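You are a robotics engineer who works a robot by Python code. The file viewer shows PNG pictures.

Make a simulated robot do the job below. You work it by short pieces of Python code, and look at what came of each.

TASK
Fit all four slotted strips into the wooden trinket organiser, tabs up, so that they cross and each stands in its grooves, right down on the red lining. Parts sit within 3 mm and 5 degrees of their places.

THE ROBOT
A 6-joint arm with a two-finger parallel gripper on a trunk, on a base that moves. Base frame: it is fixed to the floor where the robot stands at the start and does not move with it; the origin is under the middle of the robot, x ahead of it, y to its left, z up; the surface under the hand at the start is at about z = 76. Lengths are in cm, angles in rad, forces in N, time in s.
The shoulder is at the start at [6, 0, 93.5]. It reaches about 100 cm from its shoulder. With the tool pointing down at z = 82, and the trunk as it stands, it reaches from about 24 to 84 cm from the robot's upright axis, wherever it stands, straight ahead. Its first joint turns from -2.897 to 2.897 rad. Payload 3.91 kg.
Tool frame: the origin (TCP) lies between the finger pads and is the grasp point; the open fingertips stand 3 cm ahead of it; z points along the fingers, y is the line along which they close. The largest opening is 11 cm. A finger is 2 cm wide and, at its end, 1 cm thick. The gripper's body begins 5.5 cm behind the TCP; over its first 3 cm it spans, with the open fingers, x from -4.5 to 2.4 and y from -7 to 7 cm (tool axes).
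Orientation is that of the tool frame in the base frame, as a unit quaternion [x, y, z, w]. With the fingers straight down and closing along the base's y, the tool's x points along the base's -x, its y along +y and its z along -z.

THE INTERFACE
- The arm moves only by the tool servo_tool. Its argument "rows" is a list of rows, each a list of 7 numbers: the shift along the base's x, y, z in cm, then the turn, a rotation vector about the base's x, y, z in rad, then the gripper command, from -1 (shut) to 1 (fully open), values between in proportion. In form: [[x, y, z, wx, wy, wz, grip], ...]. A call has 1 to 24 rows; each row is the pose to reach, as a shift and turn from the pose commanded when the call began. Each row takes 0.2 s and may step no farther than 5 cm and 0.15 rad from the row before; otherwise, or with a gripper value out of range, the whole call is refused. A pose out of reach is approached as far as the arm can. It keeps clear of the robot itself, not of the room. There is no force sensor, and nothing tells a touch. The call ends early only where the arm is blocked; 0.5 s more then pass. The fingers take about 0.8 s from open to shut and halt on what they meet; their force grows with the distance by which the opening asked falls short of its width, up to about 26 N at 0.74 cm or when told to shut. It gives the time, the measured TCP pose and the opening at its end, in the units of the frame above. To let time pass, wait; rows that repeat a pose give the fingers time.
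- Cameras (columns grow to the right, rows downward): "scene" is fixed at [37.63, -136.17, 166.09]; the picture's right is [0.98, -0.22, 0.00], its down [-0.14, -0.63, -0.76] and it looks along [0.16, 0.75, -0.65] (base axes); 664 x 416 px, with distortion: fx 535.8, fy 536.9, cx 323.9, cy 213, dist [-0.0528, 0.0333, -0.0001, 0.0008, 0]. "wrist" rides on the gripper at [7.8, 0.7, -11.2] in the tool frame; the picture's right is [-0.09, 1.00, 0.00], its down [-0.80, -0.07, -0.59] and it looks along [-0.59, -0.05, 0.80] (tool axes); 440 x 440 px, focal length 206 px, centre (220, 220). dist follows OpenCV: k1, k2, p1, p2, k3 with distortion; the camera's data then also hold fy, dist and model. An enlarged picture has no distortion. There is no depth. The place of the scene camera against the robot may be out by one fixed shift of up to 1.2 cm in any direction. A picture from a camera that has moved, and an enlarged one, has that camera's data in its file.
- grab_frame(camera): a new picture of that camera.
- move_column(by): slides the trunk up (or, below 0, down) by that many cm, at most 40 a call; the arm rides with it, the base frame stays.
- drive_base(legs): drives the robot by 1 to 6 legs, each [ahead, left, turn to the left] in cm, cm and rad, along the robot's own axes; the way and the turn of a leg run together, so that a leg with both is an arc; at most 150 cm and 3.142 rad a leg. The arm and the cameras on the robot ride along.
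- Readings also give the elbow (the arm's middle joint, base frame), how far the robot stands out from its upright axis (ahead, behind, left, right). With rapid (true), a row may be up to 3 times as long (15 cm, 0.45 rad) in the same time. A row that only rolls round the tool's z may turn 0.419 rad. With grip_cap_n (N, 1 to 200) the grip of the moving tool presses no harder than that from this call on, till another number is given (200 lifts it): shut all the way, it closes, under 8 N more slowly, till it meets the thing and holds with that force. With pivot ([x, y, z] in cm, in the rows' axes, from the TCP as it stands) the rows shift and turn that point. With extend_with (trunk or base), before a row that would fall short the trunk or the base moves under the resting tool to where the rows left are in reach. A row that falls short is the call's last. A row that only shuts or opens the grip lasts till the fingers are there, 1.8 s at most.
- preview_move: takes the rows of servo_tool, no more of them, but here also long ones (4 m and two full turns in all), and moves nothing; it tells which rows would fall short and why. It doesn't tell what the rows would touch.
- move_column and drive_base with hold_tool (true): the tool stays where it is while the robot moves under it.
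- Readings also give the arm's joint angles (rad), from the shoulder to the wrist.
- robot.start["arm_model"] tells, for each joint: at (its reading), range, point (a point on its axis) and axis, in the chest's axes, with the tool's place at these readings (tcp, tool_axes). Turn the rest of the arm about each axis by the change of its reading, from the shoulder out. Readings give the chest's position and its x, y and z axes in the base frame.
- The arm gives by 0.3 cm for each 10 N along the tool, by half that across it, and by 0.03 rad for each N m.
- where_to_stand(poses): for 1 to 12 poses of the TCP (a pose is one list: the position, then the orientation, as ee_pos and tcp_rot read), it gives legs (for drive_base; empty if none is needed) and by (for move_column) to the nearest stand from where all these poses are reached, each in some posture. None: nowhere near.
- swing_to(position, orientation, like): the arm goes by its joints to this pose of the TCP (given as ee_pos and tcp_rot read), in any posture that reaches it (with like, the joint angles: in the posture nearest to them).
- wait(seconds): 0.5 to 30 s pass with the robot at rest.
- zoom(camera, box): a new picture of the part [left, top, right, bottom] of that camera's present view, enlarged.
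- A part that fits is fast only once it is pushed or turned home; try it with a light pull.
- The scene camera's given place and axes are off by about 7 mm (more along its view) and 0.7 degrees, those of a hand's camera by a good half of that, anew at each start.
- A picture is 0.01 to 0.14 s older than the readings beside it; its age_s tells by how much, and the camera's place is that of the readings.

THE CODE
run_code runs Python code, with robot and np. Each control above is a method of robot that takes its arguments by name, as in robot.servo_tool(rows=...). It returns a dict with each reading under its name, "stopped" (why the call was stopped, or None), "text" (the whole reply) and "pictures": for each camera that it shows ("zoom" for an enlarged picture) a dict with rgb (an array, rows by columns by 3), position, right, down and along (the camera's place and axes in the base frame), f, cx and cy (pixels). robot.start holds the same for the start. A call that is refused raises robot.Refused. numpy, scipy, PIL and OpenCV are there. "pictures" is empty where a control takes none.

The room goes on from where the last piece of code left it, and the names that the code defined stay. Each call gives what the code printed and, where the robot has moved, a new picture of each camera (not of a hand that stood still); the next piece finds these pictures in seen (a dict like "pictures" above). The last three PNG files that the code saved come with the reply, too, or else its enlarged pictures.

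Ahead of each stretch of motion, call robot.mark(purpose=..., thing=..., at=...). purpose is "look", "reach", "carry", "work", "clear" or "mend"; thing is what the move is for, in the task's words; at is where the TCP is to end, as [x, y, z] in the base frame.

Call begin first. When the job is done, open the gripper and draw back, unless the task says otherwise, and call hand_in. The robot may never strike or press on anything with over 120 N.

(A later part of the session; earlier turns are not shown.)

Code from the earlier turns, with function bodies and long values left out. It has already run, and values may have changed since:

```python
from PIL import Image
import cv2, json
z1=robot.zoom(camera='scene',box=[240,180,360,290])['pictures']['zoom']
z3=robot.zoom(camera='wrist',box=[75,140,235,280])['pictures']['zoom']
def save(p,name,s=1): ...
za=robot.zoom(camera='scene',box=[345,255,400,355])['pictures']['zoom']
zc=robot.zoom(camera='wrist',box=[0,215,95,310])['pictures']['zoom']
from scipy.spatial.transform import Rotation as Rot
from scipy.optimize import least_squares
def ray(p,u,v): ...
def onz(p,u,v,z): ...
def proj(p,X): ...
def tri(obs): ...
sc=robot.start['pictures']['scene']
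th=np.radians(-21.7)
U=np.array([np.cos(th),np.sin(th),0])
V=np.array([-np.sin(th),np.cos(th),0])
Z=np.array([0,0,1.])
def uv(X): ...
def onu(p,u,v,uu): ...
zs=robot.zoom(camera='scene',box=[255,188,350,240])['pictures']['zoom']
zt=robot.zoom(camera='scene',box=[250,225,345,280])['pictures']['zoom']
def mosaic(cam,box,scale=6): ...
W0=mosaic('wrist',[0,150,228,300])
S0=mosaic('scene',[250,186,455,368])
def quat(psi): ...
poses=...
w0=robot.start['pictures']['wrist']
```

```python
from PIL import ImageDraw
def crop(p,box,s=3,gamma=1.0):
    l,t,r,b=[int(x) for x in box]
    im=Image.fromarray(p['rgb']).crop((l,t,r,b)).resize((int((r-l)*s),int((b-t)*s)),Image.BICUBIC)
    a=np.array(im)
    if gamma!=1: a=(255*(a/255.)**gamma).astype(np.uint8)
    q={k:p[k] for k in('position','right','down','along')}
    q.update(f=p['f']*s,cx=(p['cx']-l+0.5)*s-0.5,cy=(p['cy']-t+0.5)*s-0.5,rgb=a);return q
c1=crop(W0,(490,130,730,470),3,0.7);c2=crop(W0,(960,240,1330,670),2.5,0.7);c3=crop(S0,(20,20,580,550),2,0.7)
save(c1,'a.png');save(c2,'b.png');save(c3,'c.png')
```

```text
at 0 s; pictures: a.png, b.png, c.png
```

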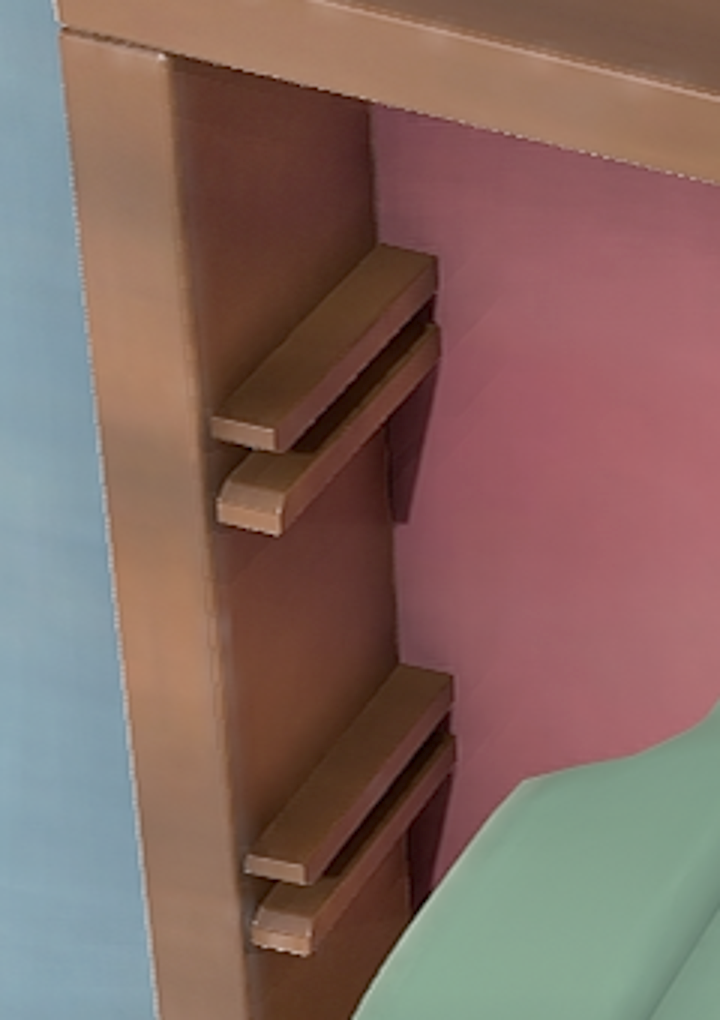

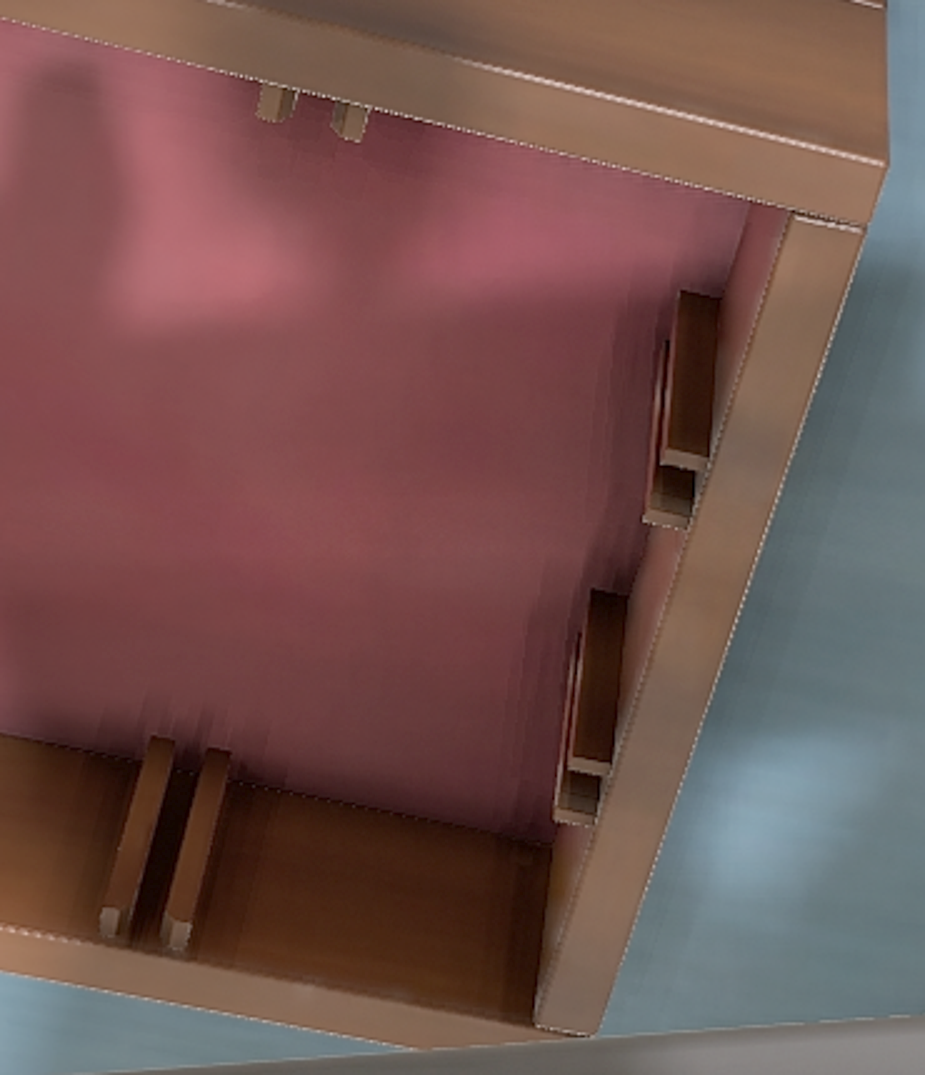

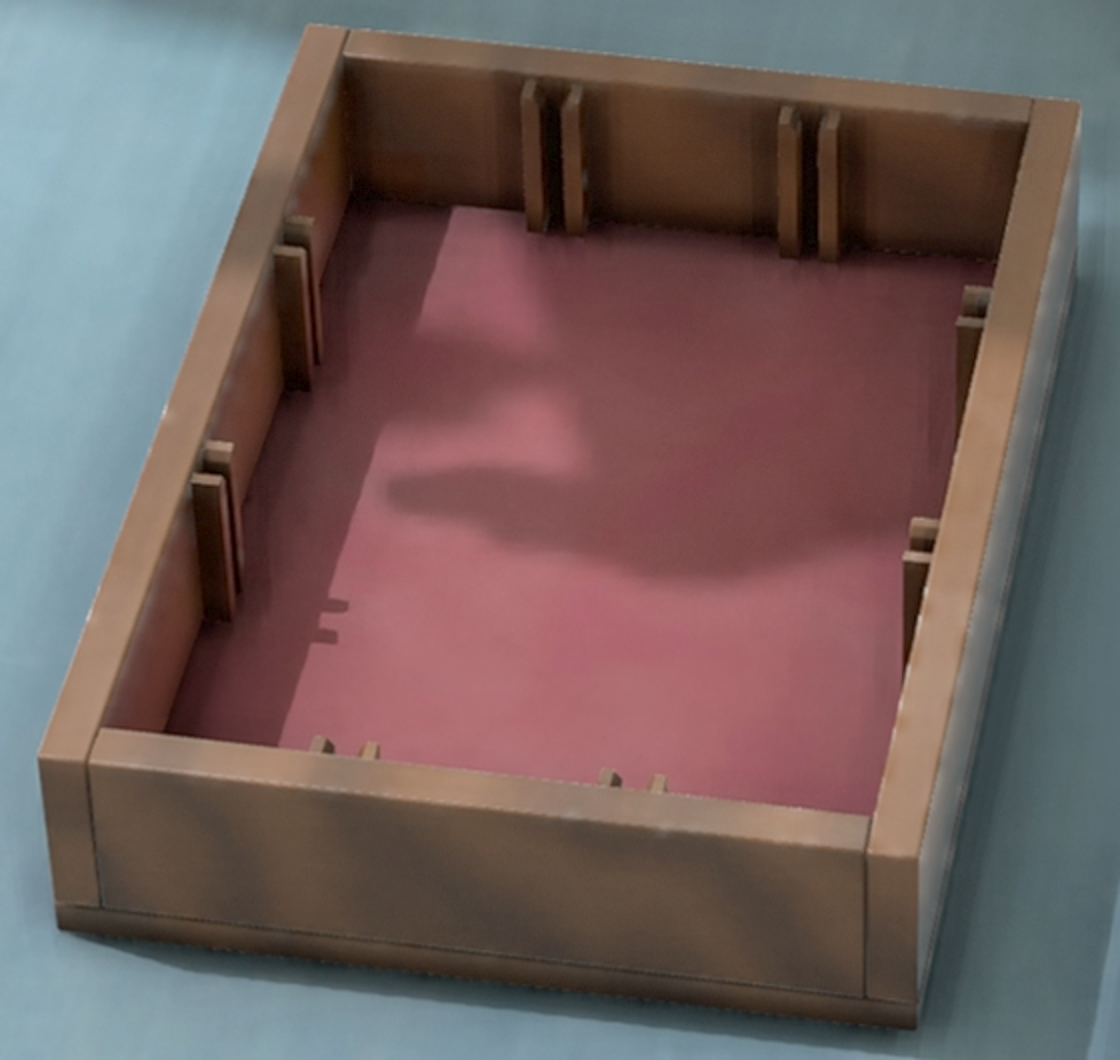

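```python
from scipy.ndimage import map_coordinates, gaussian_filter
def prism(poly,ax,lo,hi):
    # convex polygon in the two other axes, extruded along ax
    poly=np.array(poly,float);n=len(poly);oth=[i for i in range(3) if i!=ax]
    P=np.zeros((2*n,3));P[:n,oth]=poly;P[n:,oth]=poly;P[:n,ax]=lo;P[n:,ax]=hi
    return P
def pedges(P):
    n=len(P)//2;i=np.arange(n);j=(i+1)%n
    return np.concatenate([np.stack([P[i],P[j]],1),np.stack([P[i+n],P[j+n]],1),np.stack([P[i],P[i+n]],1)])
def cub(x0,x1,y0,y1,z0,z1): return prism([(x0,y0),(x1,y0),(x1,y1),(x0,y1)],2,z0,z1)
from scipy.spatial import ConvexHull
def hidden(o,X,solids,eps=0.03):
    hid=np.zeros(len(X),bool);d=X-o
    for P in solids:
        E=ConvexHull(P).equations
        num=-(E[:,:3]@o+E[:,3]+eps);den=d@E[:,:3].T
        with np.errstate(divide='ignore',invalid='ignore'): t=num/den
        t0=np.where(den<0,t,-np.inf).max(1);t1=np.where(den>0,t,np.inf).min(1)
        hid|=(np.maximum(t0,0)<np.minimum(t1,1))
    return hid
BOX=dict(A=8.5,B=11.5,t=1.0,H=4.8,D=4.0,ga=2.5,gb=3.5,gap=0.55,rw=0.4,rp=0.6,rt=0.2,cw=0.2,ch=0.3)
def boxmodel(q):
    A,B,t,H,D=q['A'],q['B'],q['t'],q['H'],q['D'];a=A-t;b=B-t
    S=[cub(-A,-a,-B,B,-H,0),cub(a,A,-B,B,-H,0),cub(-A,A,-B,-b,-H,0),cub(-A,A,b,B,-H,0),cub(-A,A,-B,B,-H,-D)]
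    E=[pedges(cub(-A,A,-B,B,-H,0)),pedges(cub(-a,a,-b,b,-D,0))]
    for g in(-1,1):
        for w in(-1,1):
            for s in(-1,1):
                h=q['gap']/2
                pr=[(h,-D),(h+q['rw'],-D),(h+q['rw'],-q['rt']),(h+q['cw'],-q['rt']),(h,-q['rt']-q['ch'])]
                P=prism([(g*q['ga']+s*x,z) for x,z in pr],1,w*(b-q['rp']),w*b);S.append(P);E.append(pedges(P))
                P=prism([(g*q['gb']+s*x,z) for x,z in pr],0,w*(a-q['rp']),w*a);S.append(P);E.append(pedges(P))
    return S,np.concatenate(E)
def camT(p): 
    R=np.c_[p['right'],p['down'],p['along']];u,_,vt=np.linalg.svd(R)
    T=np.eye(4);T[:3,:3]=u@vt;T[:3,3]=p['position'];return T
def T6(x):
    T=np.eye(4);T[:3,:3]=Rot.from_rotvec(x[3:6]).as_matrix();T[:3,3]=x[:3];return T
def x6(T): return np.r_[T[:3,3],Rot.from_matrix(T[:3,:3]).as_rotvec()]
inv=np.linalg.inv
def ap(T,X): return X@T[:3,:3].T+T[:3,3]
def pj(p,Xc): return np.stack([p['cx']+p['f']*Xc[...,0]/Xc[...,2],p['cy']+p['f']*Xc[...,1]/Xc[...,2]],-1)
def feat(p):
    if 'F' not in p:
        a=np.sqrt(p['rgb'].astype(np.float32)/255)*255
        p['F']=np.stack([gaussian_filter(a[...,c],1.0) for c in range(3)])
    return p['F']
def samples(p,Tco,S,E,step=6,occ=(),mask=None,margin=2):
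    Ec=ap(Tco,E);ok=(Ec[...,2]>1).all(1);e2=pj(p,Ec);L=np.linalg.norm(e2[:,1]-e2[:,0],axis=1)
    idx=[];ts=[]
    for i in np.where(ok&(L>2*margin+2))[0]:
        n=int(min(max(1,(L[i]-2*margin)/step),120));m=margin/L[i]
        ts+=list(m+(1-2*m)*(np.arange(n)+.5)/n);idx+=[i]*n
    idx=np.array(idx);ts=np.array(ts)[:,None]
    X=E[idx,0]*(1-ts)+E[idx,1]*ts;x=pj(p,ap(Tco,X));h,w=p['rgb'].shape[:2]
    k=(x[:,0]>8)&(x[:,0]<w-8)&(x[:,1]>8)&(x[:,1]<h-8)
    k&=~hidden(inv(Tco)[:3,3],X,list(S)+list(occ),0.012)
    if mask is not None: k&=~mask[np.clip(x[:,1],0,h-1).astype(int),np.clip(x[:,0],0,w-1).astype(int)]
    d=e2[idx,1]-e2[idx,0];d/=np.linalg.norm(d,axis=1)[:,None]
    return idx[k],x[k],d[k]
def match(p,Tco,S,E,r=4,thr=2.0,**kw):
    idx,x,d=samples(p,Tco,S,E,**kw);n=np.c_[-d[:,1],d[:,0]];F=feat(p)
    s=np.arange(-r-1,r+1.01,0.5)
    pr=0
    for o in(-1.5,0,1.5):
        Q=x[:,None]+n[:,None]*s[None,:,None]+d[:,None]*o
        pr=pr+np.stack([map_coordinates(F[c],[Q[...,1],Q[...,0]],order=1,mode='nearest') for c in range(3)],-1)/3
    g=np.linalg.norm(pr[:,2:]-pr[:,:-2],axis=2);s=s[1:-1]
    pk=np.zeros_like(g,bool);pk[:,1:-1]=(g[:,1:-1]>=g[:,:-2])&(g[:,1:-1]>g[:,2:])
    sc_=np.where(pk,g*np.exp(-0.5*(s/r)**2)[None],0);j=sc_.argmax(1);ii=np.arange(len(j));ok=(sc_[ii,j]>0)&(g[ii,j]>thr)
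    j=np.clip(j,1,g.shape[1]-2);a,b,c=g[ii,j-1],g[ii,j],g[ii,j+1]
    off=s[j]+0.5*np.clip(0.5*(a-c)/np.minimum(a-2*b+c,-1e-6),-1,1)
    return idx[ok],(x+n*off[:,None])[ok]
def eres(p,Tco,E,m):
    idx,x=m;e=pj(p,ap(Tco,E[idx]));d=e[:,1]-e[:,0];d/=np.linalg.norm(d,axis=1)[:,None]+1e-9
    return (x[:,0]-e[:,0,0])*(-d[:,1])+(x[:,1]-e[:,0,1])*d[:,0]
def overlay(p,items,name,box=None,s=1,gamma=0.75):
    if box is None: box=(0,0,p['rgb'].shape[1],p['rgb'].shape[0])
    q=crop(p,box,s,gamma);im=Image.fromarray(q['rgb']);dr=ImageDraw.Draw(im)
    for it in items:
        Tco,(S,E),col=it[:3];occ=it[3] if len(it)>3 else ()
        try: idx,x,d=samples(q,Tco,S,E,step=5,margin=0.5,occ=occ)
        except Exception as e: continue
        for a,b in zip(x,d): dr.line([tuple(a-b*0.8+0.5),tuple(a+b*0.8+0.5)],fill=col)
    im.save(name)
def handmask(p,grow=8):
    hsv=cv2.cvtColor(cv2.GaussianBlur(p['rgb'],(0,0),2),cv2.COLOR_RGB2HSV)
    m=((hsv[...,0]>45)&(hsv[...,0]<88)&(hsv[...,1]>40))|((hsv[...,1]<28))
    m=cv2.morphologyEx(m.astype(np.uint8),cv2.MORPH_OPEN,np.ones((9,9),np.uint8))
    return cv2.dilate(m,np.ones((2*grow+1,2*grow+1),np.uint8))>0
def pnp(p,X,x,T0):
    r=least_squares(lambda v:(pj(p,ap(T0@T6(v),np.array(X,float)))-np.array(x)).ravel(),np.zeros(6))
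    return T0@T6(r.x),np.abs(r.fun).max()
Tb=T6(np.r_[64.45*U-17.5*V+80.5*Z,0,0,th])
A_,B_=8.5,11.5
Tw0,e=pnp(W0,[(-A_,-B_,0),(-A_,B_,0),(A_,B_,0),(-A_,-B_,-4.8),(-A_,B_,-4.8),(-7.5,-10.5,0),(7.5,10.5,0)],[(507,106),(1314,305),(1199,654),(587,47),(1314,233),(546,148),(1175,650)],inv(camT(W0))@Tb);print(e)
Ts0,e=pnp(S0,[(-A_,-B_,0),(-A_,B_,0),(A_,B_,0),(A_,-B_,0),(-A_,-B_,-4.8),(A_,-B_,-4.8)],[(39,399),(173,32),(560,71),(477,449),(50,484),(479,534)],inv(camT(S0))@Tb);print(e)
W0['mask']=handmask(W0)
keys=[k for k in BOX if k!='A'];q=dict(BOX);Ts=[Tw0,Ts0];ps=[W0,S0]
for it,r in enumerate([6,5,4,3,3,2]):
    S,E=boxmodel(q);ms=[match(p,T,S,E,r=r,mask=p.get('mask'),step=4) for p,T in zip(ps,Ts)]
    def f(v):
        qq=dict(q);qq.update(zip(keys,v[12:]));E=boxmodel(qq)[1]
        return np.concatenate([eres(p,T@T6(v[6*i:6*i+6]),E,m) for i,(p,T,m) in enumerate(zip(ps,Ts,ms))])
    R_=least_squares(f,np.r_[np.zeros(12),[q[k] for k in keys]],loss='cauchy',f_scale=0.7,max_nfev=15)
    q.update(zip(keys,R_.x[12:]));Ts=[T@T6(R_.x[6*i:6*i+6]) for i,T in enumerate(Ts)]
print({k:round(v,3) for k,v in q.items()},np.median(np.abs(R_.fun)))
for p,T in zip(ps,Ts): print(x6(camT(p)@T))
overlay(W0,[(Ts[0],boxmodel(q),'yellow')],'a.png',(490,30,1330,680),1.7)
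overlay(S0,[(Ts[1],boxmodel(q),'yellow')],'b.png',(20,20,580,550),2)
```

```text
10.169890480859294
1.4781984457851536
{'A': 8.5, 'B': np.float64(11.517), 't': np.float64(0.944), 'H': np.float64(4.751), 'D': np.float64(3.969), 'ga': np.float64(2.384), 'gb': np.float64(3.734), 'gap': np.float64(0.441), 'rw': np.float64(0.428), 'rp': np.float64(0.601), 'rt': np.float64(0.321), 'cw': np.float64(-0.021), 'ch': np.float64(-0.138)} 0.3960479960231871
[ 52.861 -39.938  80.977  -0.01    0.002  -0.372]
[ 53.419 -40.042  80.466  -0.     -0.004  -0.379]
at 0 s; pictures: a.png, b.png
```

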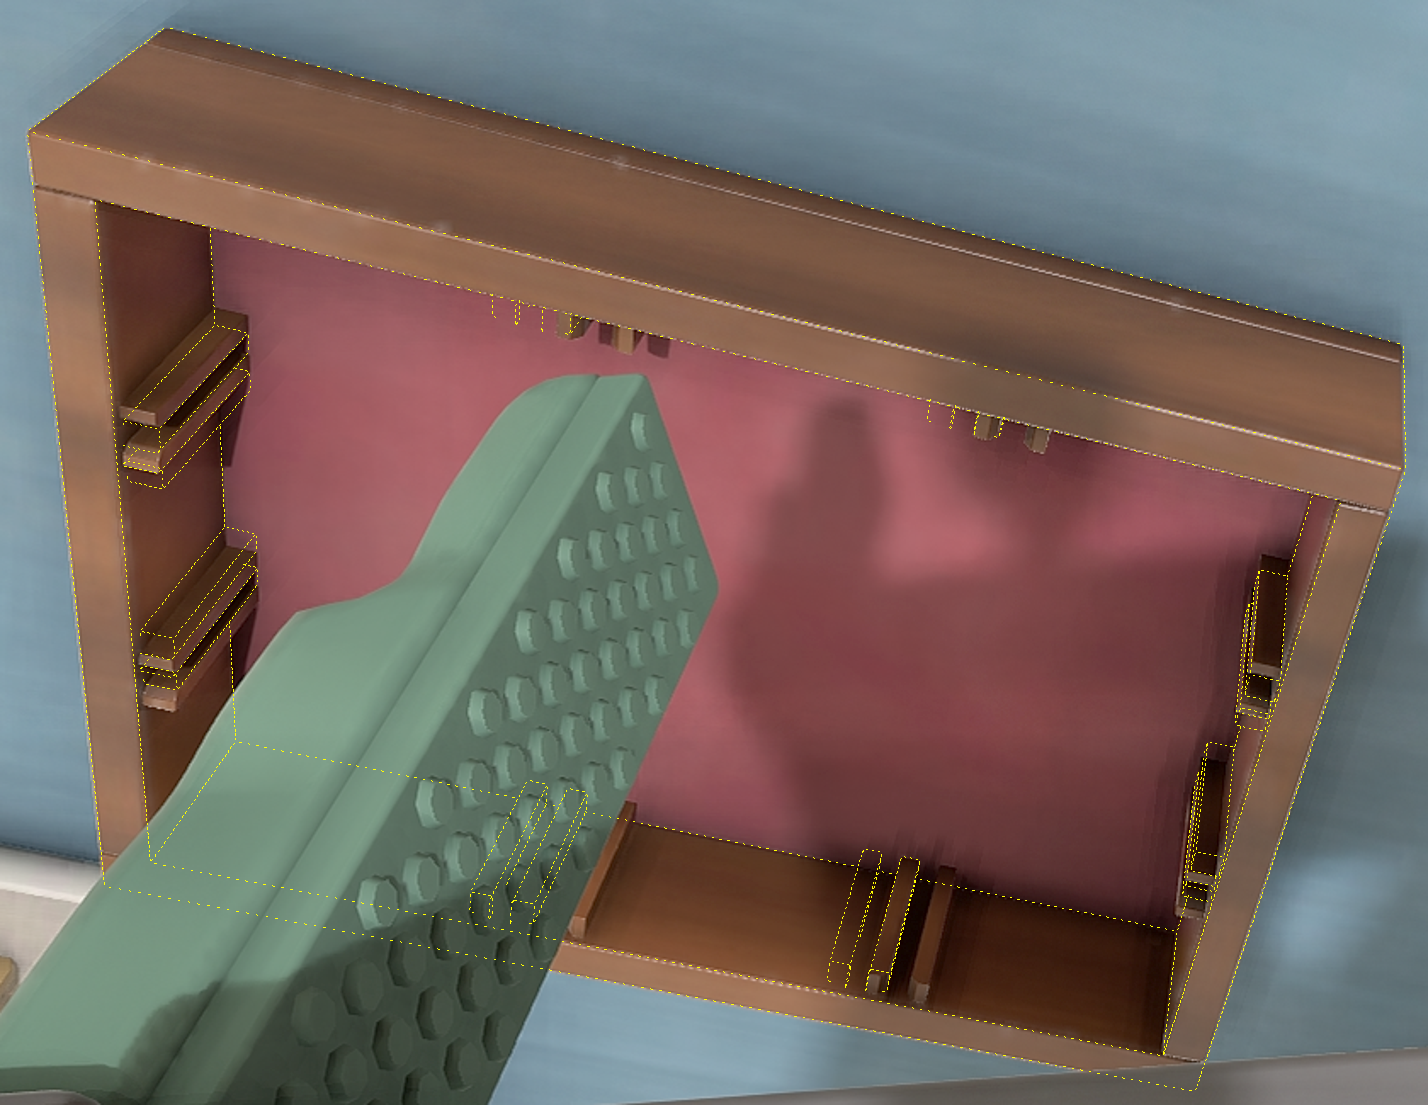

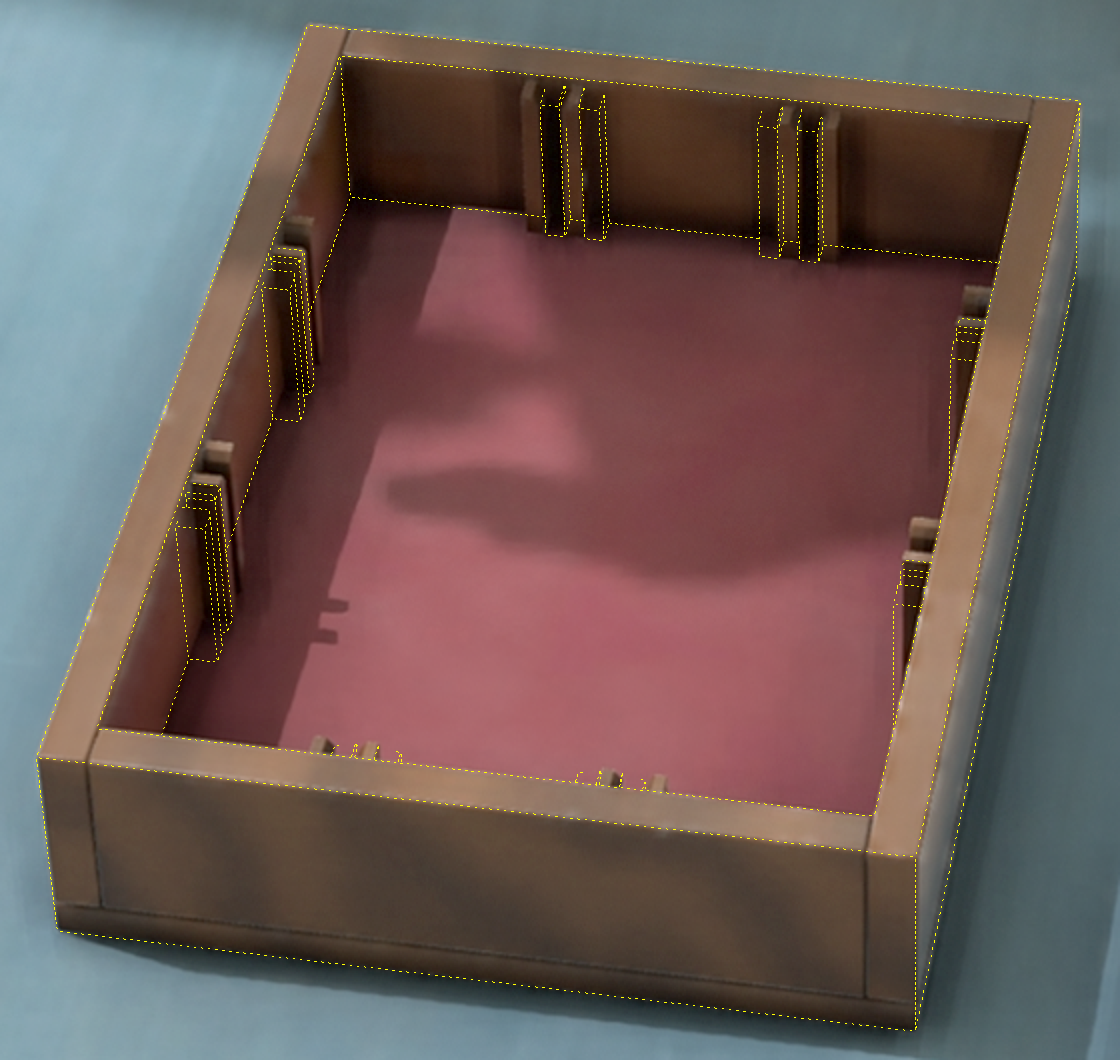

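```python
BOX=dict(A=8.5,B=11.51,t=0.98,H=4.76,D=3.97,a1=-2.8,a2=2.8,b1=-2.4,b2=4.65,gap=0.5,rw=0.38,rp=0.6,rt=0.15,cw=0.15,ch=0.3)
def boxmodel(q):
    A,B,t,H,D=q['A'],q['B'],q['t'],q['H'],q['D'];a=A-t;b=B-t
    S=[cub(-A,-a,-B,B,-H,0),cub(a,A,-B,B,-H,0),cub(-A,A,-B,-b,-H,0),cub(-A,A,b,B,-H,0),cub(-A,A,-B,B,-H,-D)]
    E=[pedges(cub(-A,A,-B,B,-H,0)),pedges(cub(-a,a,-b,b,-D,0))]
    for g in'12':
        for w in(-1,1):
            for s in(-1,1):
                h=q['gap']/2
                pr=[(h,-D),(h+q['rw'],-D),(h+q['rw'],-q['rt']),(h+q['cw'],-q['rt']),(h,-q['rt']-q['ch'])]
                P=prism([(q['a'+g]+s*x,z) for x,z in pr],1,w*(b-q['rp']),w*b);S.append(P);E.append(pedges(P))
                P=prism([(q['b'+g]+s*x,z) for x,z in pr],0,w*(a-q['rp']),w*a);S.append(P);E.append(pedges(P))
    return S,np.concatenate(E)
def fitbox(ps,Ts,q,keys,rs):
    q=dict(q);n=len(ps)
    for r in rs:
        S,E=boxmodel(q);ms=[match(p,T,S,E,r=r,mask=p.get('mask'),step=4) for p,T in zip(ps,Ts)]
        def f(v):
            qq=dict(q);qq.update(zip(keys,v[6*n:]));E=boxmodel(qq)[1]
            return np.concatenate([eres(p,T@T6(v[6*i:6*i+6]),E,m) for i,(p,T,m) in enumerate(zip(ps,Ts,ms))])
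        R_=least_squares(f,np.r_[np.zeros(6*n),[q[k] for k in keys]],loss='cauchy',f_scale=0.7,max_nfev=15)
        q.update(zip(keys,map(float,R_.x[6*n:])));Ts=[T@T6(R_.x[6*i:6*i+6]) for i,T in enumerate(Ts)]
    return Ts,q,np.median(np.abs(R_.fun))
Ts,q,e=fitbox(ps,Ts,BOX,['a1','a2','b1','b2'],[4,4,3])
Ts,q,e=fitbox(ps,Ts,q,[k for k in BOX if k!='A'],[3,2,2])
print({k:round(v,3) for k,v in q.items()},e)
for p,T in zip(ps,Ts): print(x6(camT(p)@T))
overlay(W0,[(Ts[0],boxmodel(q),'yellow')],'a.png',(490,30,1330,680),1.7)
overlay(S0,[(Ts[1],boxmodel(q),'yellow')],'b.png',(20,20,580,550),2)
c4=crop(W0,(80,520,520,870),3,1);save(c4,'c.png')
```

```text
{'A': 8.5, 'B': 11.499, 't': 0.95, 'H': 4.748, 'D': 3.963, 'a1': -2.803, 'a2': 2.821, 'b1': -2.38, 'b2': 4.623, 'gap': 0.458, 'rw': 0.411, 'rp': 0.604, 'rt': 0.169, 'cw': 0.167, 'ch': 0.173} 0.37561820997615325
[ 52.851 -39.951  80.983  -0.009   0.001  -0.372]
[ 53.396 -40.135  80.551   0.     -0.004  -0.379]
at 0 s; pictures: a.png, b.png, c.png
```

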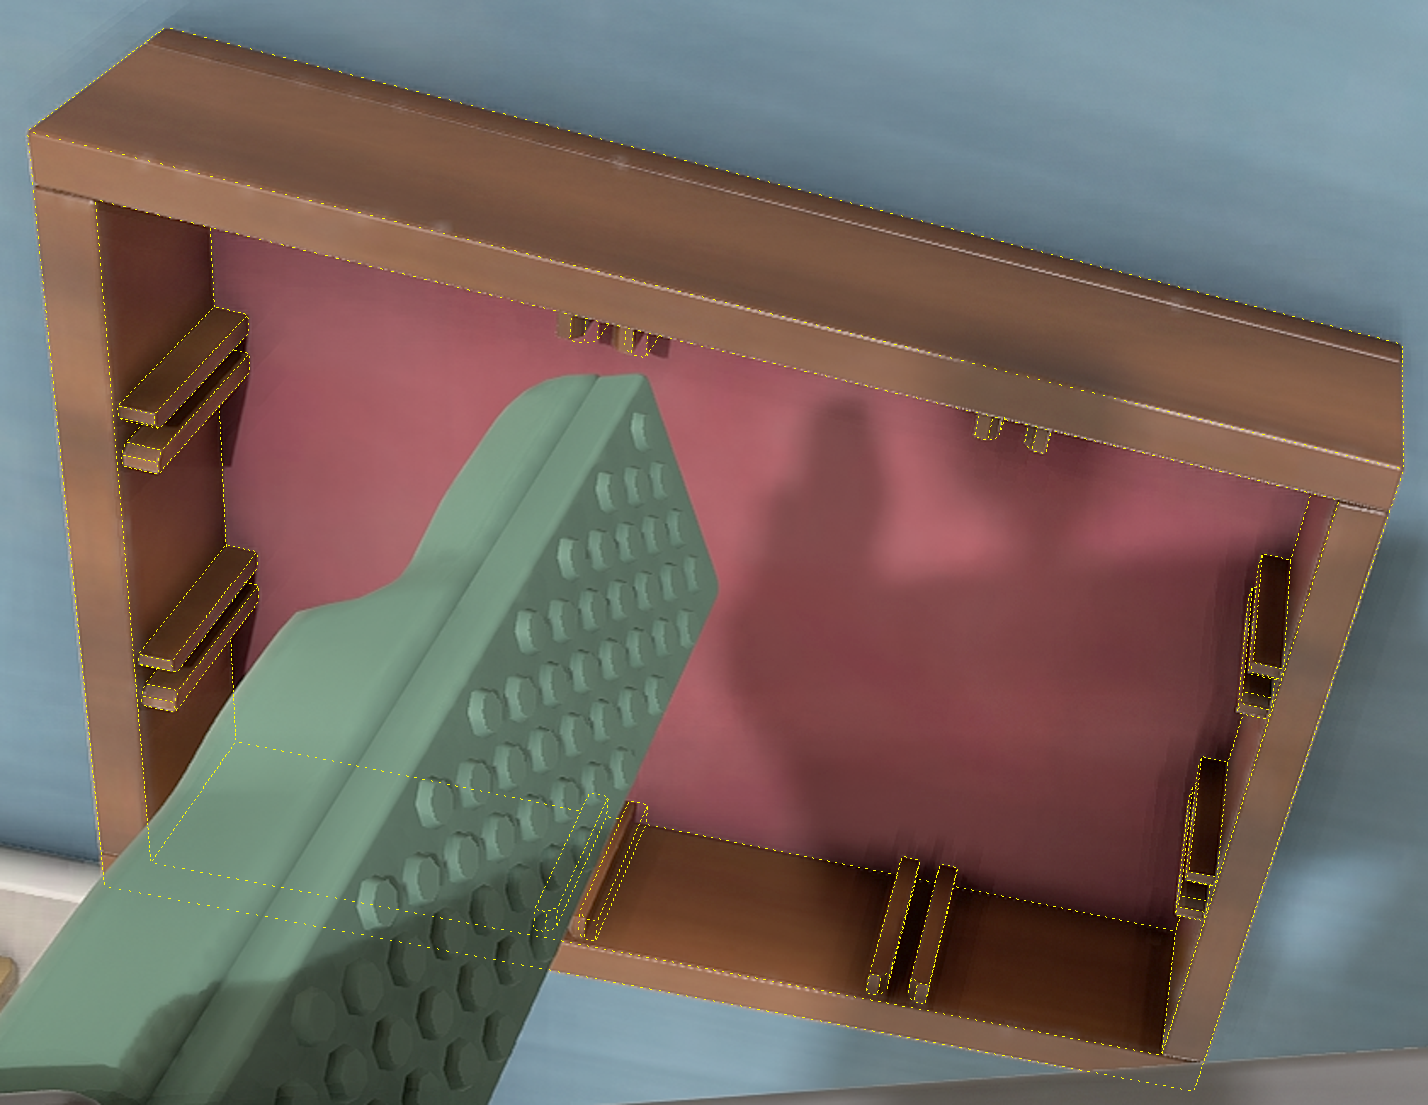

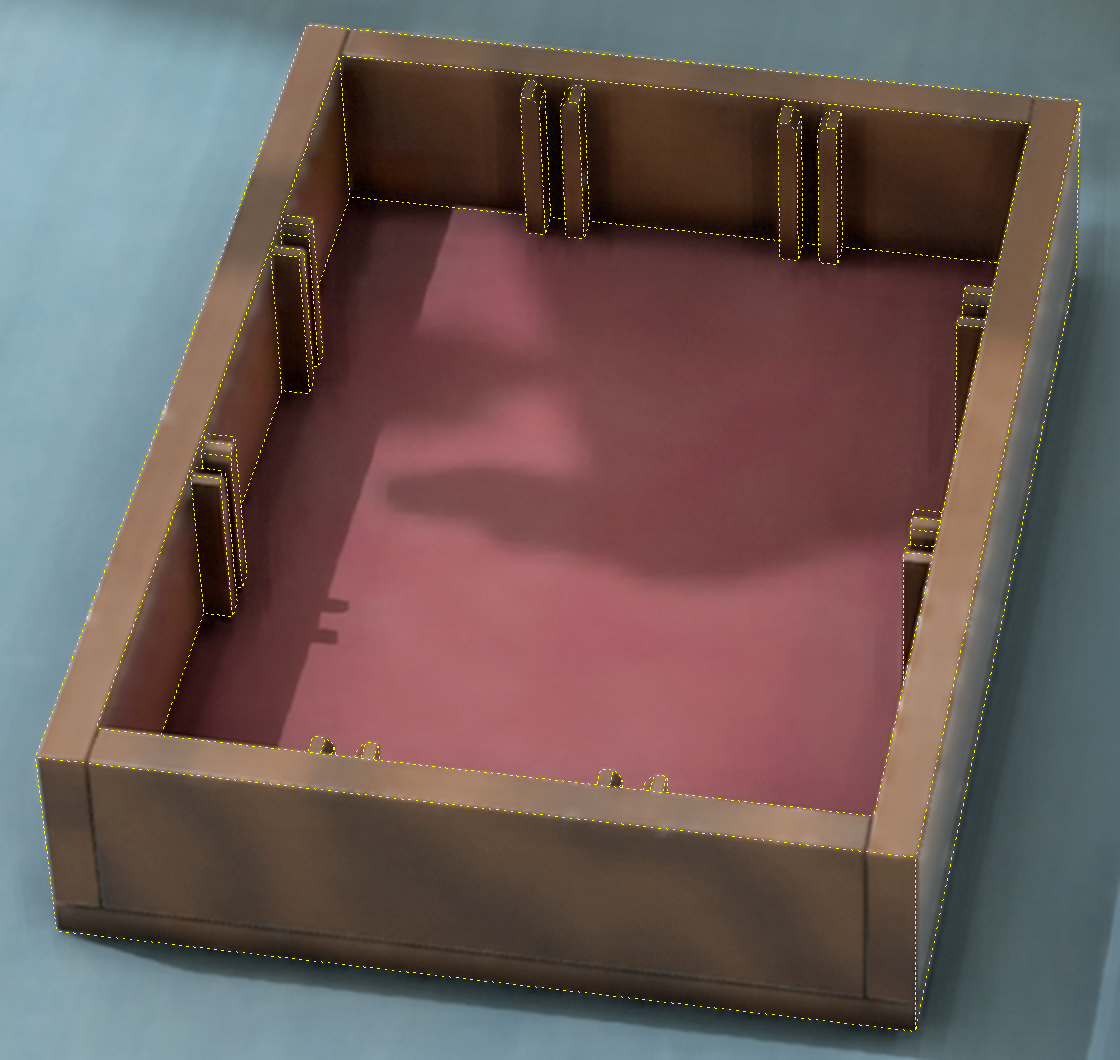

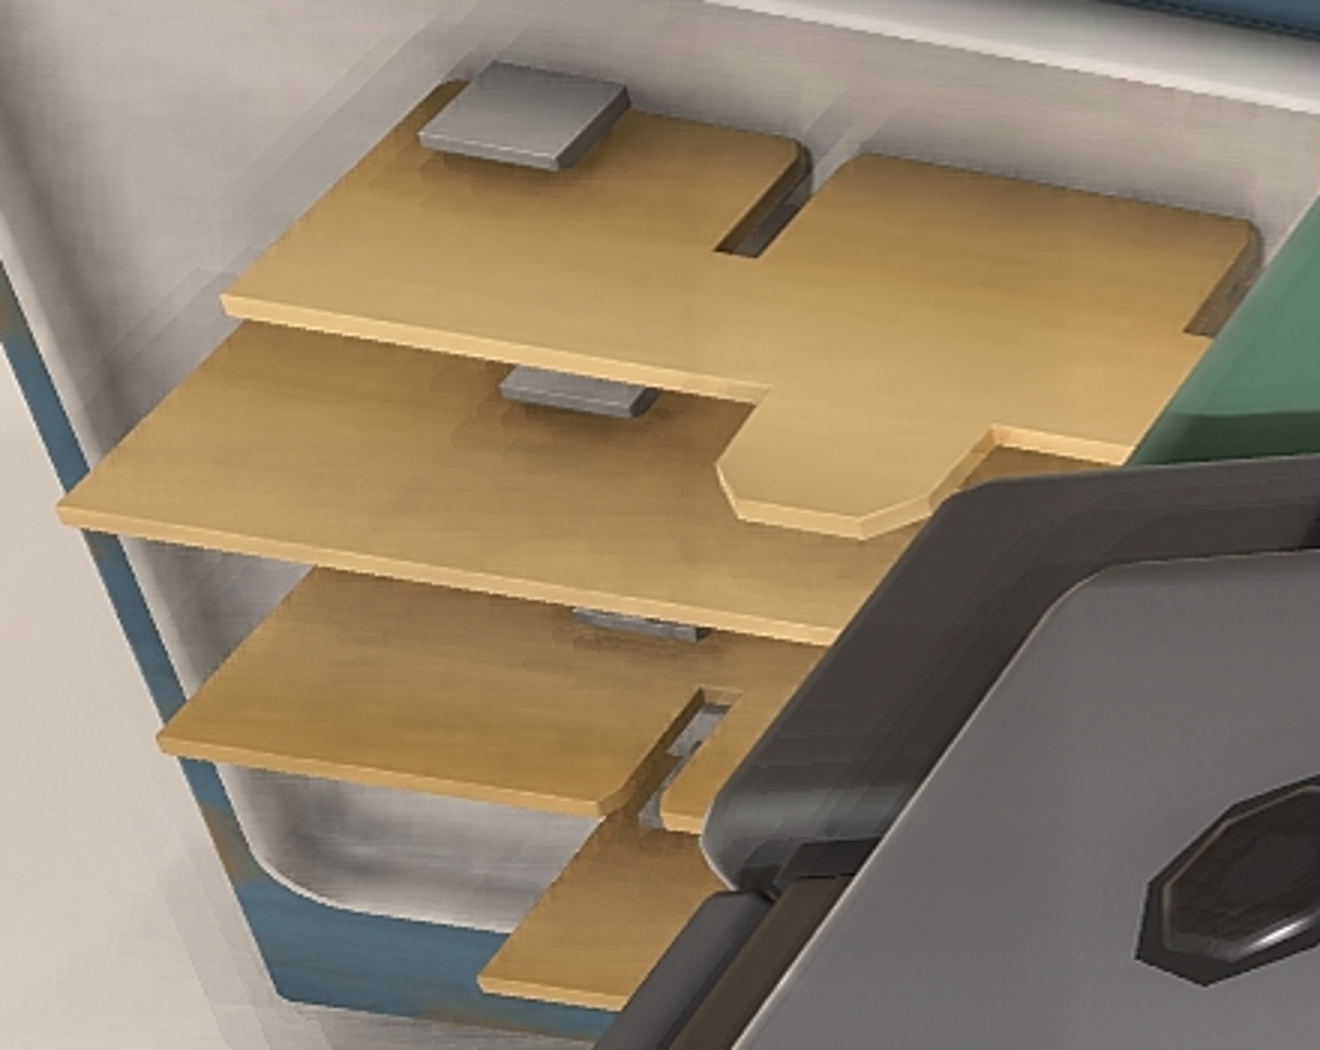

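```python
q['b1']=-2.6
Ts,q,e=fitbox(ps,Ts,q,[k for k in BOX if k!='A'],[3,2,2]);BOX=q
print({k:round(v,3) for k,v in q.items()},e)
STR=dict(h=4.0,th=0.38,sw=0.5,sd=2.05,c=0.18,tw=3.0,tH=1.7,tc=0.6,Ls=14.8,Ll=20.8,ss=2.81,l1=-2.6,l2=4.62,lt=1.0)
KIND={'S1':'dd','S4':'uu','L2':'L','L3':'L'}
def stripmodel(q,name):
    k=KIND[name];h=q['h'];c=q['c'];w=q['sw']/2;sd=q['sd'];tw=q['tw']/2;tc=q['tc'];tH=q['tH'];t=q['th']/2
    if k=='L': L=q['Ll']/2;sl=[(q['l1'],'d'),(q['l2'],'u')];t0=q['lt']
    else: L=q['Ls']/2;sl=[(-q['ss'],k[0]),(q['ss'],k[1])];t0=0
    o=[(-L,c),(-L+c,0)]
    for s,d in sl:
        if d=='d': o+=[(s-w-c,0),(s-w,c),(s-w,sd),(s+w,sd),(s+w,c),(s+w+c,0)]
    o+=[(L-c,0),(L,c),(L,h)]
    up=lambda s:[(s+w+c,h),(s+w,h-c),(s+w,h-sd),(s-w,h-sd),(s-w,h-c),(s-w-c,h)]
    if sl[1][1]=='u': o+=up(sl[1][0])
    tab=[(t0+tw,h),(t0+tw,h+tH-tc),(t0+tw-tc,h+tH),(t0-tw+tc,h+tH),(t0-tw,h+tH-tc),(t0-tw,h)]
    o+=tab
    if sl[0][1]=='u': o+=up(sl[0][0])
    o+=[(-L,h)]
    xs=[-L,sl[0][0]-w,sl[0][0]+w,sl[1][0]-w,sl[1][0]+w,L]
    S=[cub(xs[i],xs[i+1],-t,t,0,h) for i in(0,2,4)]
    for s,d in sl: S.append(cub(s-w-.1,s+w+.1,-t,t,*((sd,h) if d=='d' else(0,h-sd))))
    S.append(prism([(t0+tw,h-.1)]+tab[1:-1]+[(t0-tw,h-.1)],1,-t,t))
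    return S,pedges(prism(o,1,-t,t))
def pose(x,y,z,a): return T6(np.array([x,y,z,0,0,a]))
# strips in the box frame, first guess from the scene picture
Tbs=camT(S0)@Ts[1]
TS={}
for n,u_,fl in [('S1',81.03,0),('L2',85.8,0),('L3',90.6,1),('S4',95.38,0)]:
    c=ap(inv(Tbs),u_*U-36.35*V+76.55*Z);TS[n]=pose(*c,np.pi/2+0.005+np.pi*fl)
def others(n,TS,q): return [ap(inv(TS[n])@TS[m],P) for m in TS if m!=n for P in stripmodel(q,m)[0]]
def items(Tcb,TS,q,cols=('red','blue')): return [(Tcb@TS[n],stripmodel(q,n),cols[i%2],others(n,TS,q)) for i,n in enumerate(TS)]
overlay(W0,items(Ts[0],TS,STR),'a.png',(80,520,520,870),3,1)
overlay(S0,items(Ts[1],TS,STR),'b.png',(600,410,1130,990),2,1)
```

```text
{'A': 8.5, 'B': 11.508, 't': 0.953, 'H': 4.754, 'D': 3.96, 'a1': -2.811, 'a2': 2.816, 'b1': -2.609, 'b2': 4.623, 'gap': 0.461, 'rw': 0.407, 'rp': 0.61, 'rt': 0.161, 'cw': 0.164, 'ch': 0.175} 0.3537075939039447
at 0 s; pictures: a.png, b.png
```

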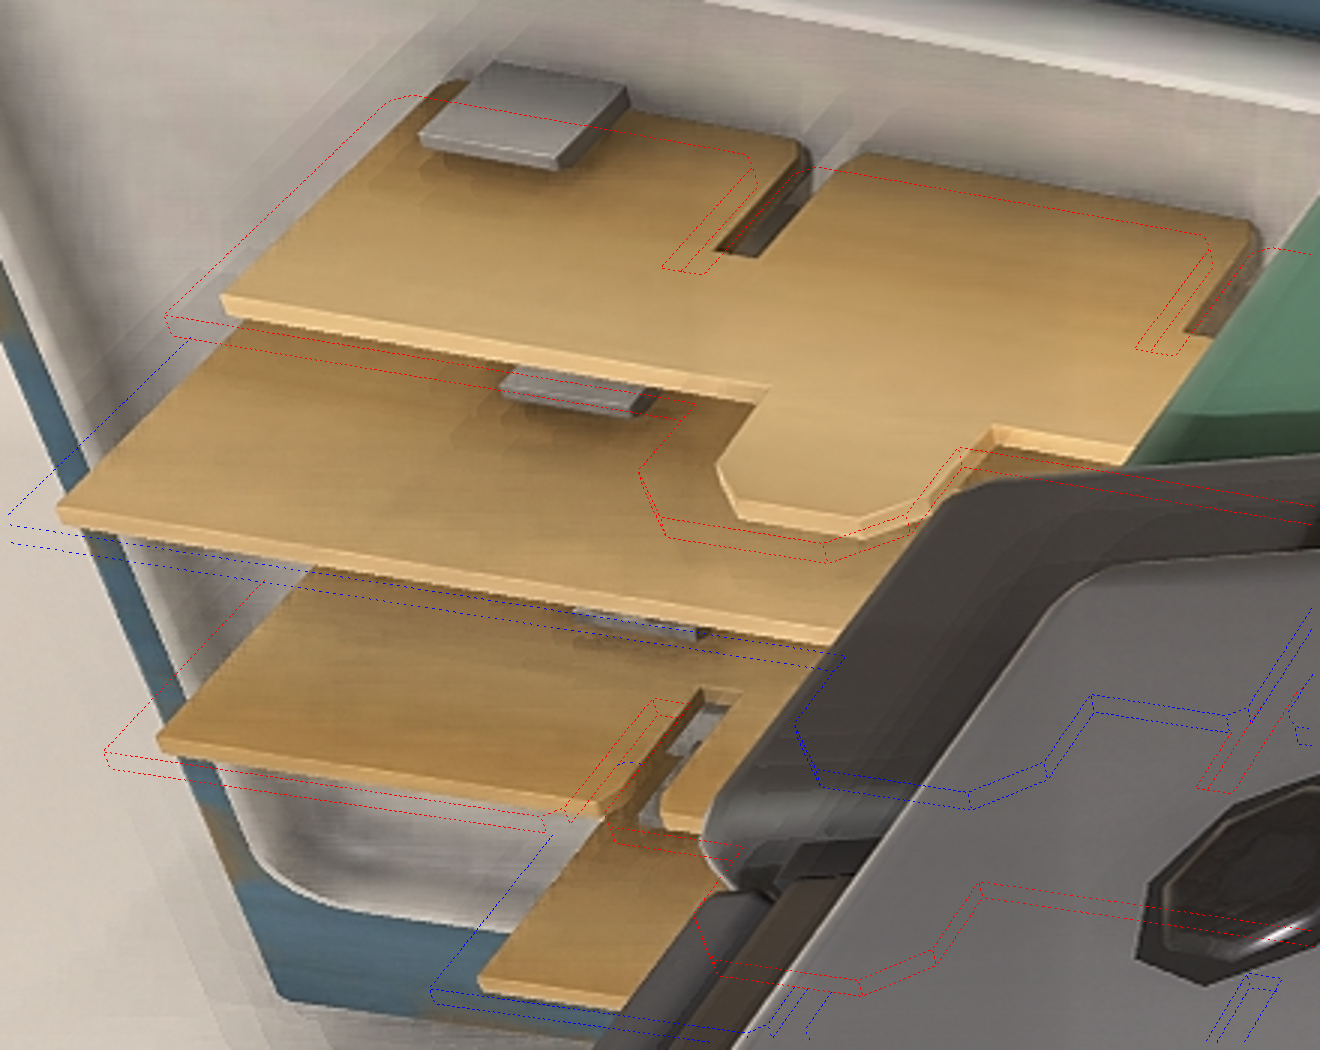

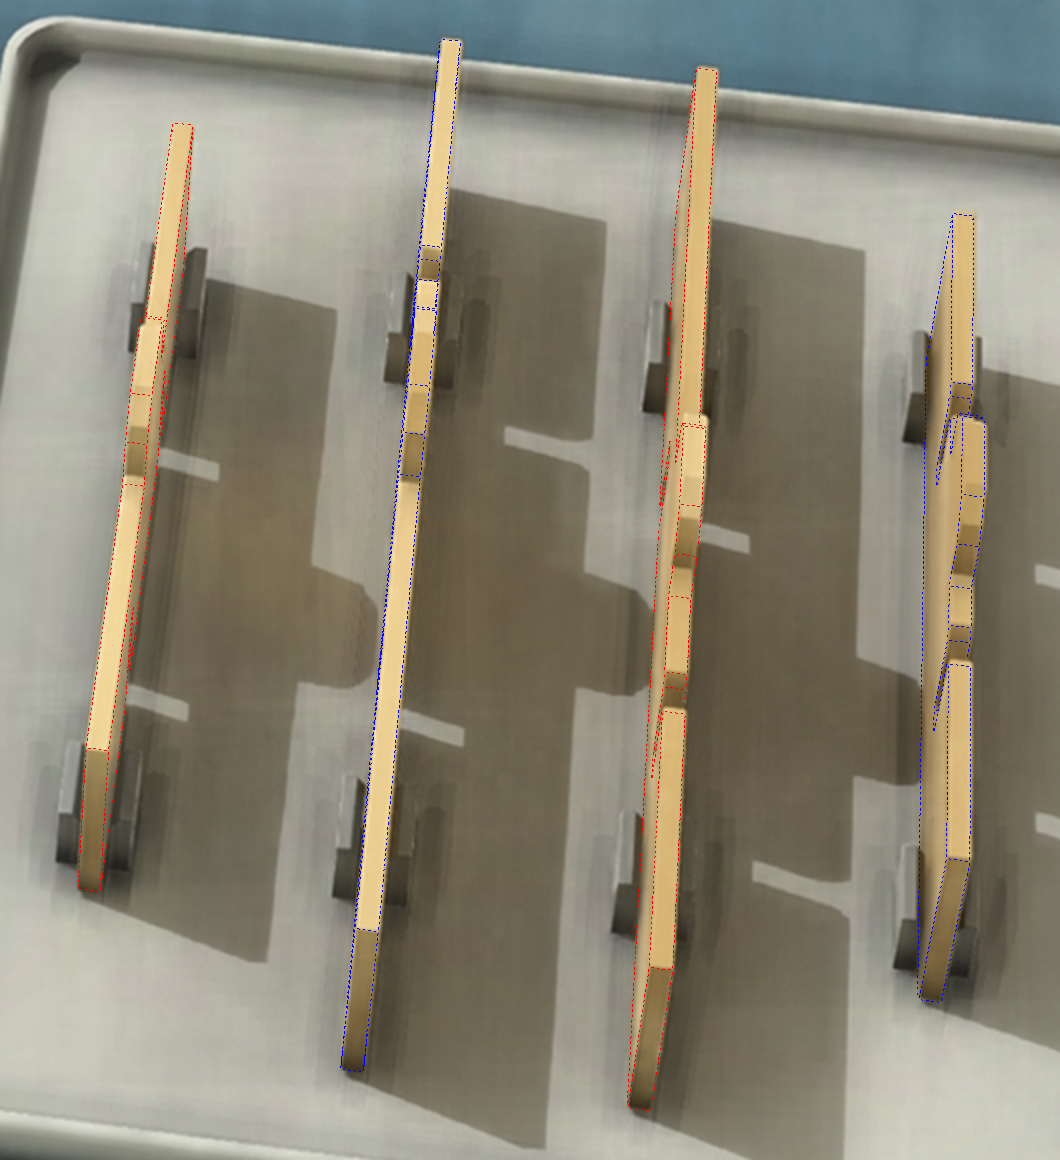

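```python
from functools import lru_cache
@lru_cache(maxsize=400)
def _bm(t): return boxmodel(dict(t))
@lru_cache(maxsize=800)
def _sm(t,n): return stripmodel(dict(t),n)
def model(st,n):
    if n=='box': return _bm(tuple((k,float(st[k])) for k in BOX))
    return _sm(tuple((k,float(st[k])) for k in STR),n)
def gfit(st,free,views,rs,prior=None,step=4,nfev=12,verbose=True):
    """st: dict of scalars / arrays; free: list of key or (key,indices); views: list of (pic, fn(st)->{name:Tco})"""
    st={k:(np.array(v,float) if np.ndim(v) else float(v)) for k,v in st.items()}
    sl=[]
    for k in free:
        if isinstance(k,tuple): sl+=[(k[0],i) for i in k[1]]
        elif np.ndim(st[k]): sl+=[(k,i) for i in range(len(st[k]))]
        else: sl.append((k,None))
    def put(v):
        s={k:(x.copy() if np.ndim(x) else x) for k,x in st.items()}
        for (k,i),x in zip(sl,v):
            if i is None: s[k]=x
            else: s[k][i]=x
        return s
    for r in rs:
        M=[]
        for p,fn in views:
            Tn=fn(st);mm={}
            for n,T in Tn.items():
                S,E=model(st,n);occ=[ap(inv(T)@Tn[m],P) for m in Tn if m!=n for P in model(st,m)[0]]
                try: m_=match(p,T,S,E,r=r,mask=p.get('mask'),step=p.get('step',step),occ=occ)
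                except Exception as ex: continue
                if len(m_[0])>3: mm[n]=m_
            M.append(mm)
        def f(v):
            s=put(v);out=[]
            for (p,fn),mm in zip(views,M):
                Tn=fn(s)
                out+=[eres(p,Tn[n],model(s,n)[1],m)*p.get('w',1) for n,m in mm.items()]
            o=np.concatenate(out);c=max(0.7,r/4)
            o=np.sign(o)*c*np.sqrt(np.log1p((o/c)**2))
            return np.r_[o,prior(s)] if prior else o
        R_=least_squares(f,np.array([st[k] if i is None else st[k][i] for k,i in sl]),max_nfev=nfev,x_scale='jac')
        st=put(R_.x)
    if verbose:
        for j,((p,fn),mm) in enumerate(zip(views,M)):
            Tn=fn(st);print(' view',j,{n:(len(m[0]),round(float(np.median(np.abs(eres(p,Tn[n],model(st,n)[1],m)))),2)) for n,m in mm.items()})
    return st
def show(st,view,name,box=None,s=1,gamma=0.85):
    p,fn=view;Tn=fn(st);its=[]
    for i,(n,T) in enumerate(Tn.items()):
        its.append((T,model(st,n),'yellow' if n=='box' else ('red','blue')[i%2],[ap(inv(T)@Tn[m],P) for m in Tn if m!=n for P in model(st,m)[0]]))
    overlay(p,its,name,box,s,gamma)
def sp(x): # strip pose: x,y,z,yaw,roll about its length,pitch
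    T=np.eye(4);T[:3,3]=x[:3];T[:3,:3]=Rot.from_euler('ZYX',[x[3],x[5],x[4]]).as_matrix();return T
def spx(T):
    e=Rot.from_matrix(T[:3,:3]).as_euler('ZYX');return np.r_[T[:3,3],e[0],e[2],e[1]]
st=dict(BOX);st.update(STR);st['tw']=2.6;st['tH']=1.6
o_=inv(Ts[1])[:3,3]
for n in TS:
    x=spx(TS[n]);d=x[:3]-o_;d/=np.linalg.norm(d)
    best=min(np.linspace(-2,2,81),key=lambda k:np.linalg.norm(pj(W0,ap(Ts[0]@sp(x+np.r_[k*d,0,0,0]),np.array([{'S1':-7.4,'L2':-10.4,'L3':10.4,'S4':-7.4}[n],0,4.])))-np.array({'S1':(225,305),'L2':(60,516),'L3':(160,745),'S4':(481,985)}[n])/3-[80,520]))
    st[n]=x+np.r_[best*d,0,0,0];print(n,best,st[n])
st['cW0']=np.zeros(6);st['cS']=np.zeros(6)
TW0,TSc=Ts
NS=['S1','L2','L3','S4']
vW0=(W0,lambda s:{'box':TW0@T6(s['cW0']),**{n:TW0@T6(s['cW0'])@sp(s[n]) for n in NS}})
vS0=(S0,lambda s:{'box':TSc@T6(s['cS']),**{n:TSc@T6(s['cS'])@sp(s[n]) for n in NS}})
m=np.zeros(W0['rgb'].shape[:2],np.uint8)
cv2.fillPoly(m,[np.array([(250,899),(312,800),(390,680),(455,668),(548,535),(660,388),(725,368),(790,255),(872,245),(918,378),(778,680),(1368,638),(1368,899)])],1);W0['mask']=m>0
st=gfit(st,[(n,[0,1,2,3]) for n in NS],[vW0,vS0],[8,5,3])
st=gfit(st,[(n,[0,1,2,3,4]) for n in NS]+['h','th','sw','sd','c','tw','tH','tc','Ls','Ll','cW0','cS'],[vW0,vS0],[5,3,2])
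print({k:np.round(v,3) for k,v in st.items() if k not in BOX})
show(st,vW0,'a.png',(80,520,520,870),3,1);show(st,vS0,'b.png',(600,410,1130,990),2,1)
```

```text
S1 0.5500000000000003 [ 16.543 -18.552  -4.365   1.576   0.      0.   ]
L2 0.5500000000000003 [ 21.335 -18.554  -4.381   1.576   0.      0.   ]
L3 0.5500000000000003 [ 26.158 -18.556  -4.396  -1.566   0.      0.   ]
S4 0.5500000000000003 [ 30.96  -18.559  -4.411   1.576   0.      0.   ]
 view 0 {'box': (1705, 0.32), 'S1': (284, 0.44), 'L2': (150, 0.24), 'L3': (129, 0.25), 'S4': (36, 0.2)}
 view 1 {'box': (1586, 0.41), 'S1': (295, 0.27), 'L2': (413, 0.43), 'L3': (393, 0.44), 'S4': (300, 0.41)}
 view 0 {'box': (1703, 0.32), 'S1': (280, 0.13), 'L2': (149, 0.11), 'L3': (134, 0.09), 'S4': (35, 0.21)}
 view 1 {'box': (1548, 0.4), 'S1': (291, 0.23), 'L2': (428, 0.3), 'L3': (403, 0.3), 'S4': (307, 0.25)}
{'h': np.float64(3.971), 'th': np.float64(0.4), 'sw': np.float64(0.534), 'sd': np.float64(2.062), 'c': np.float64(0.121), 'tw': np.float64(2.492), 'tH': np.float64(1.707), 'tc': np.float64(0.482), 'Ls': np.float64(14.902), 'Ll': np.float64(20.941), 'ss': np.float64(2.81), 'l1': np.float64(-2.6), 'l2': np.float64(4.62), 'lt': np.float64(1.0), 'S1': array([ 16.546, -18.511,  -4.35 ,   1.575,   0.001,   0.   ]), 'L2': array([ 21.381, -18.506,  -4.344,   1.576,  -0.003,   0.   ]), 'L3': array([ 26.232, -18.495,  -4.335,  -1.566,   0.01 ,   0.   ]), 'S4': array([ 31.002, -18.477,  -4.328,   1.575,   0.003,   0.   ]), 'cW0': array([ 0.001, -0.001, -0.001,  0.   , -0.001,  0.   ]), 'cS': array([-0.007,  0.032, -0.03 ,  0.   ,  0.001, -0.   ])}
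at 0 s; pictures: a.png, b.png
```

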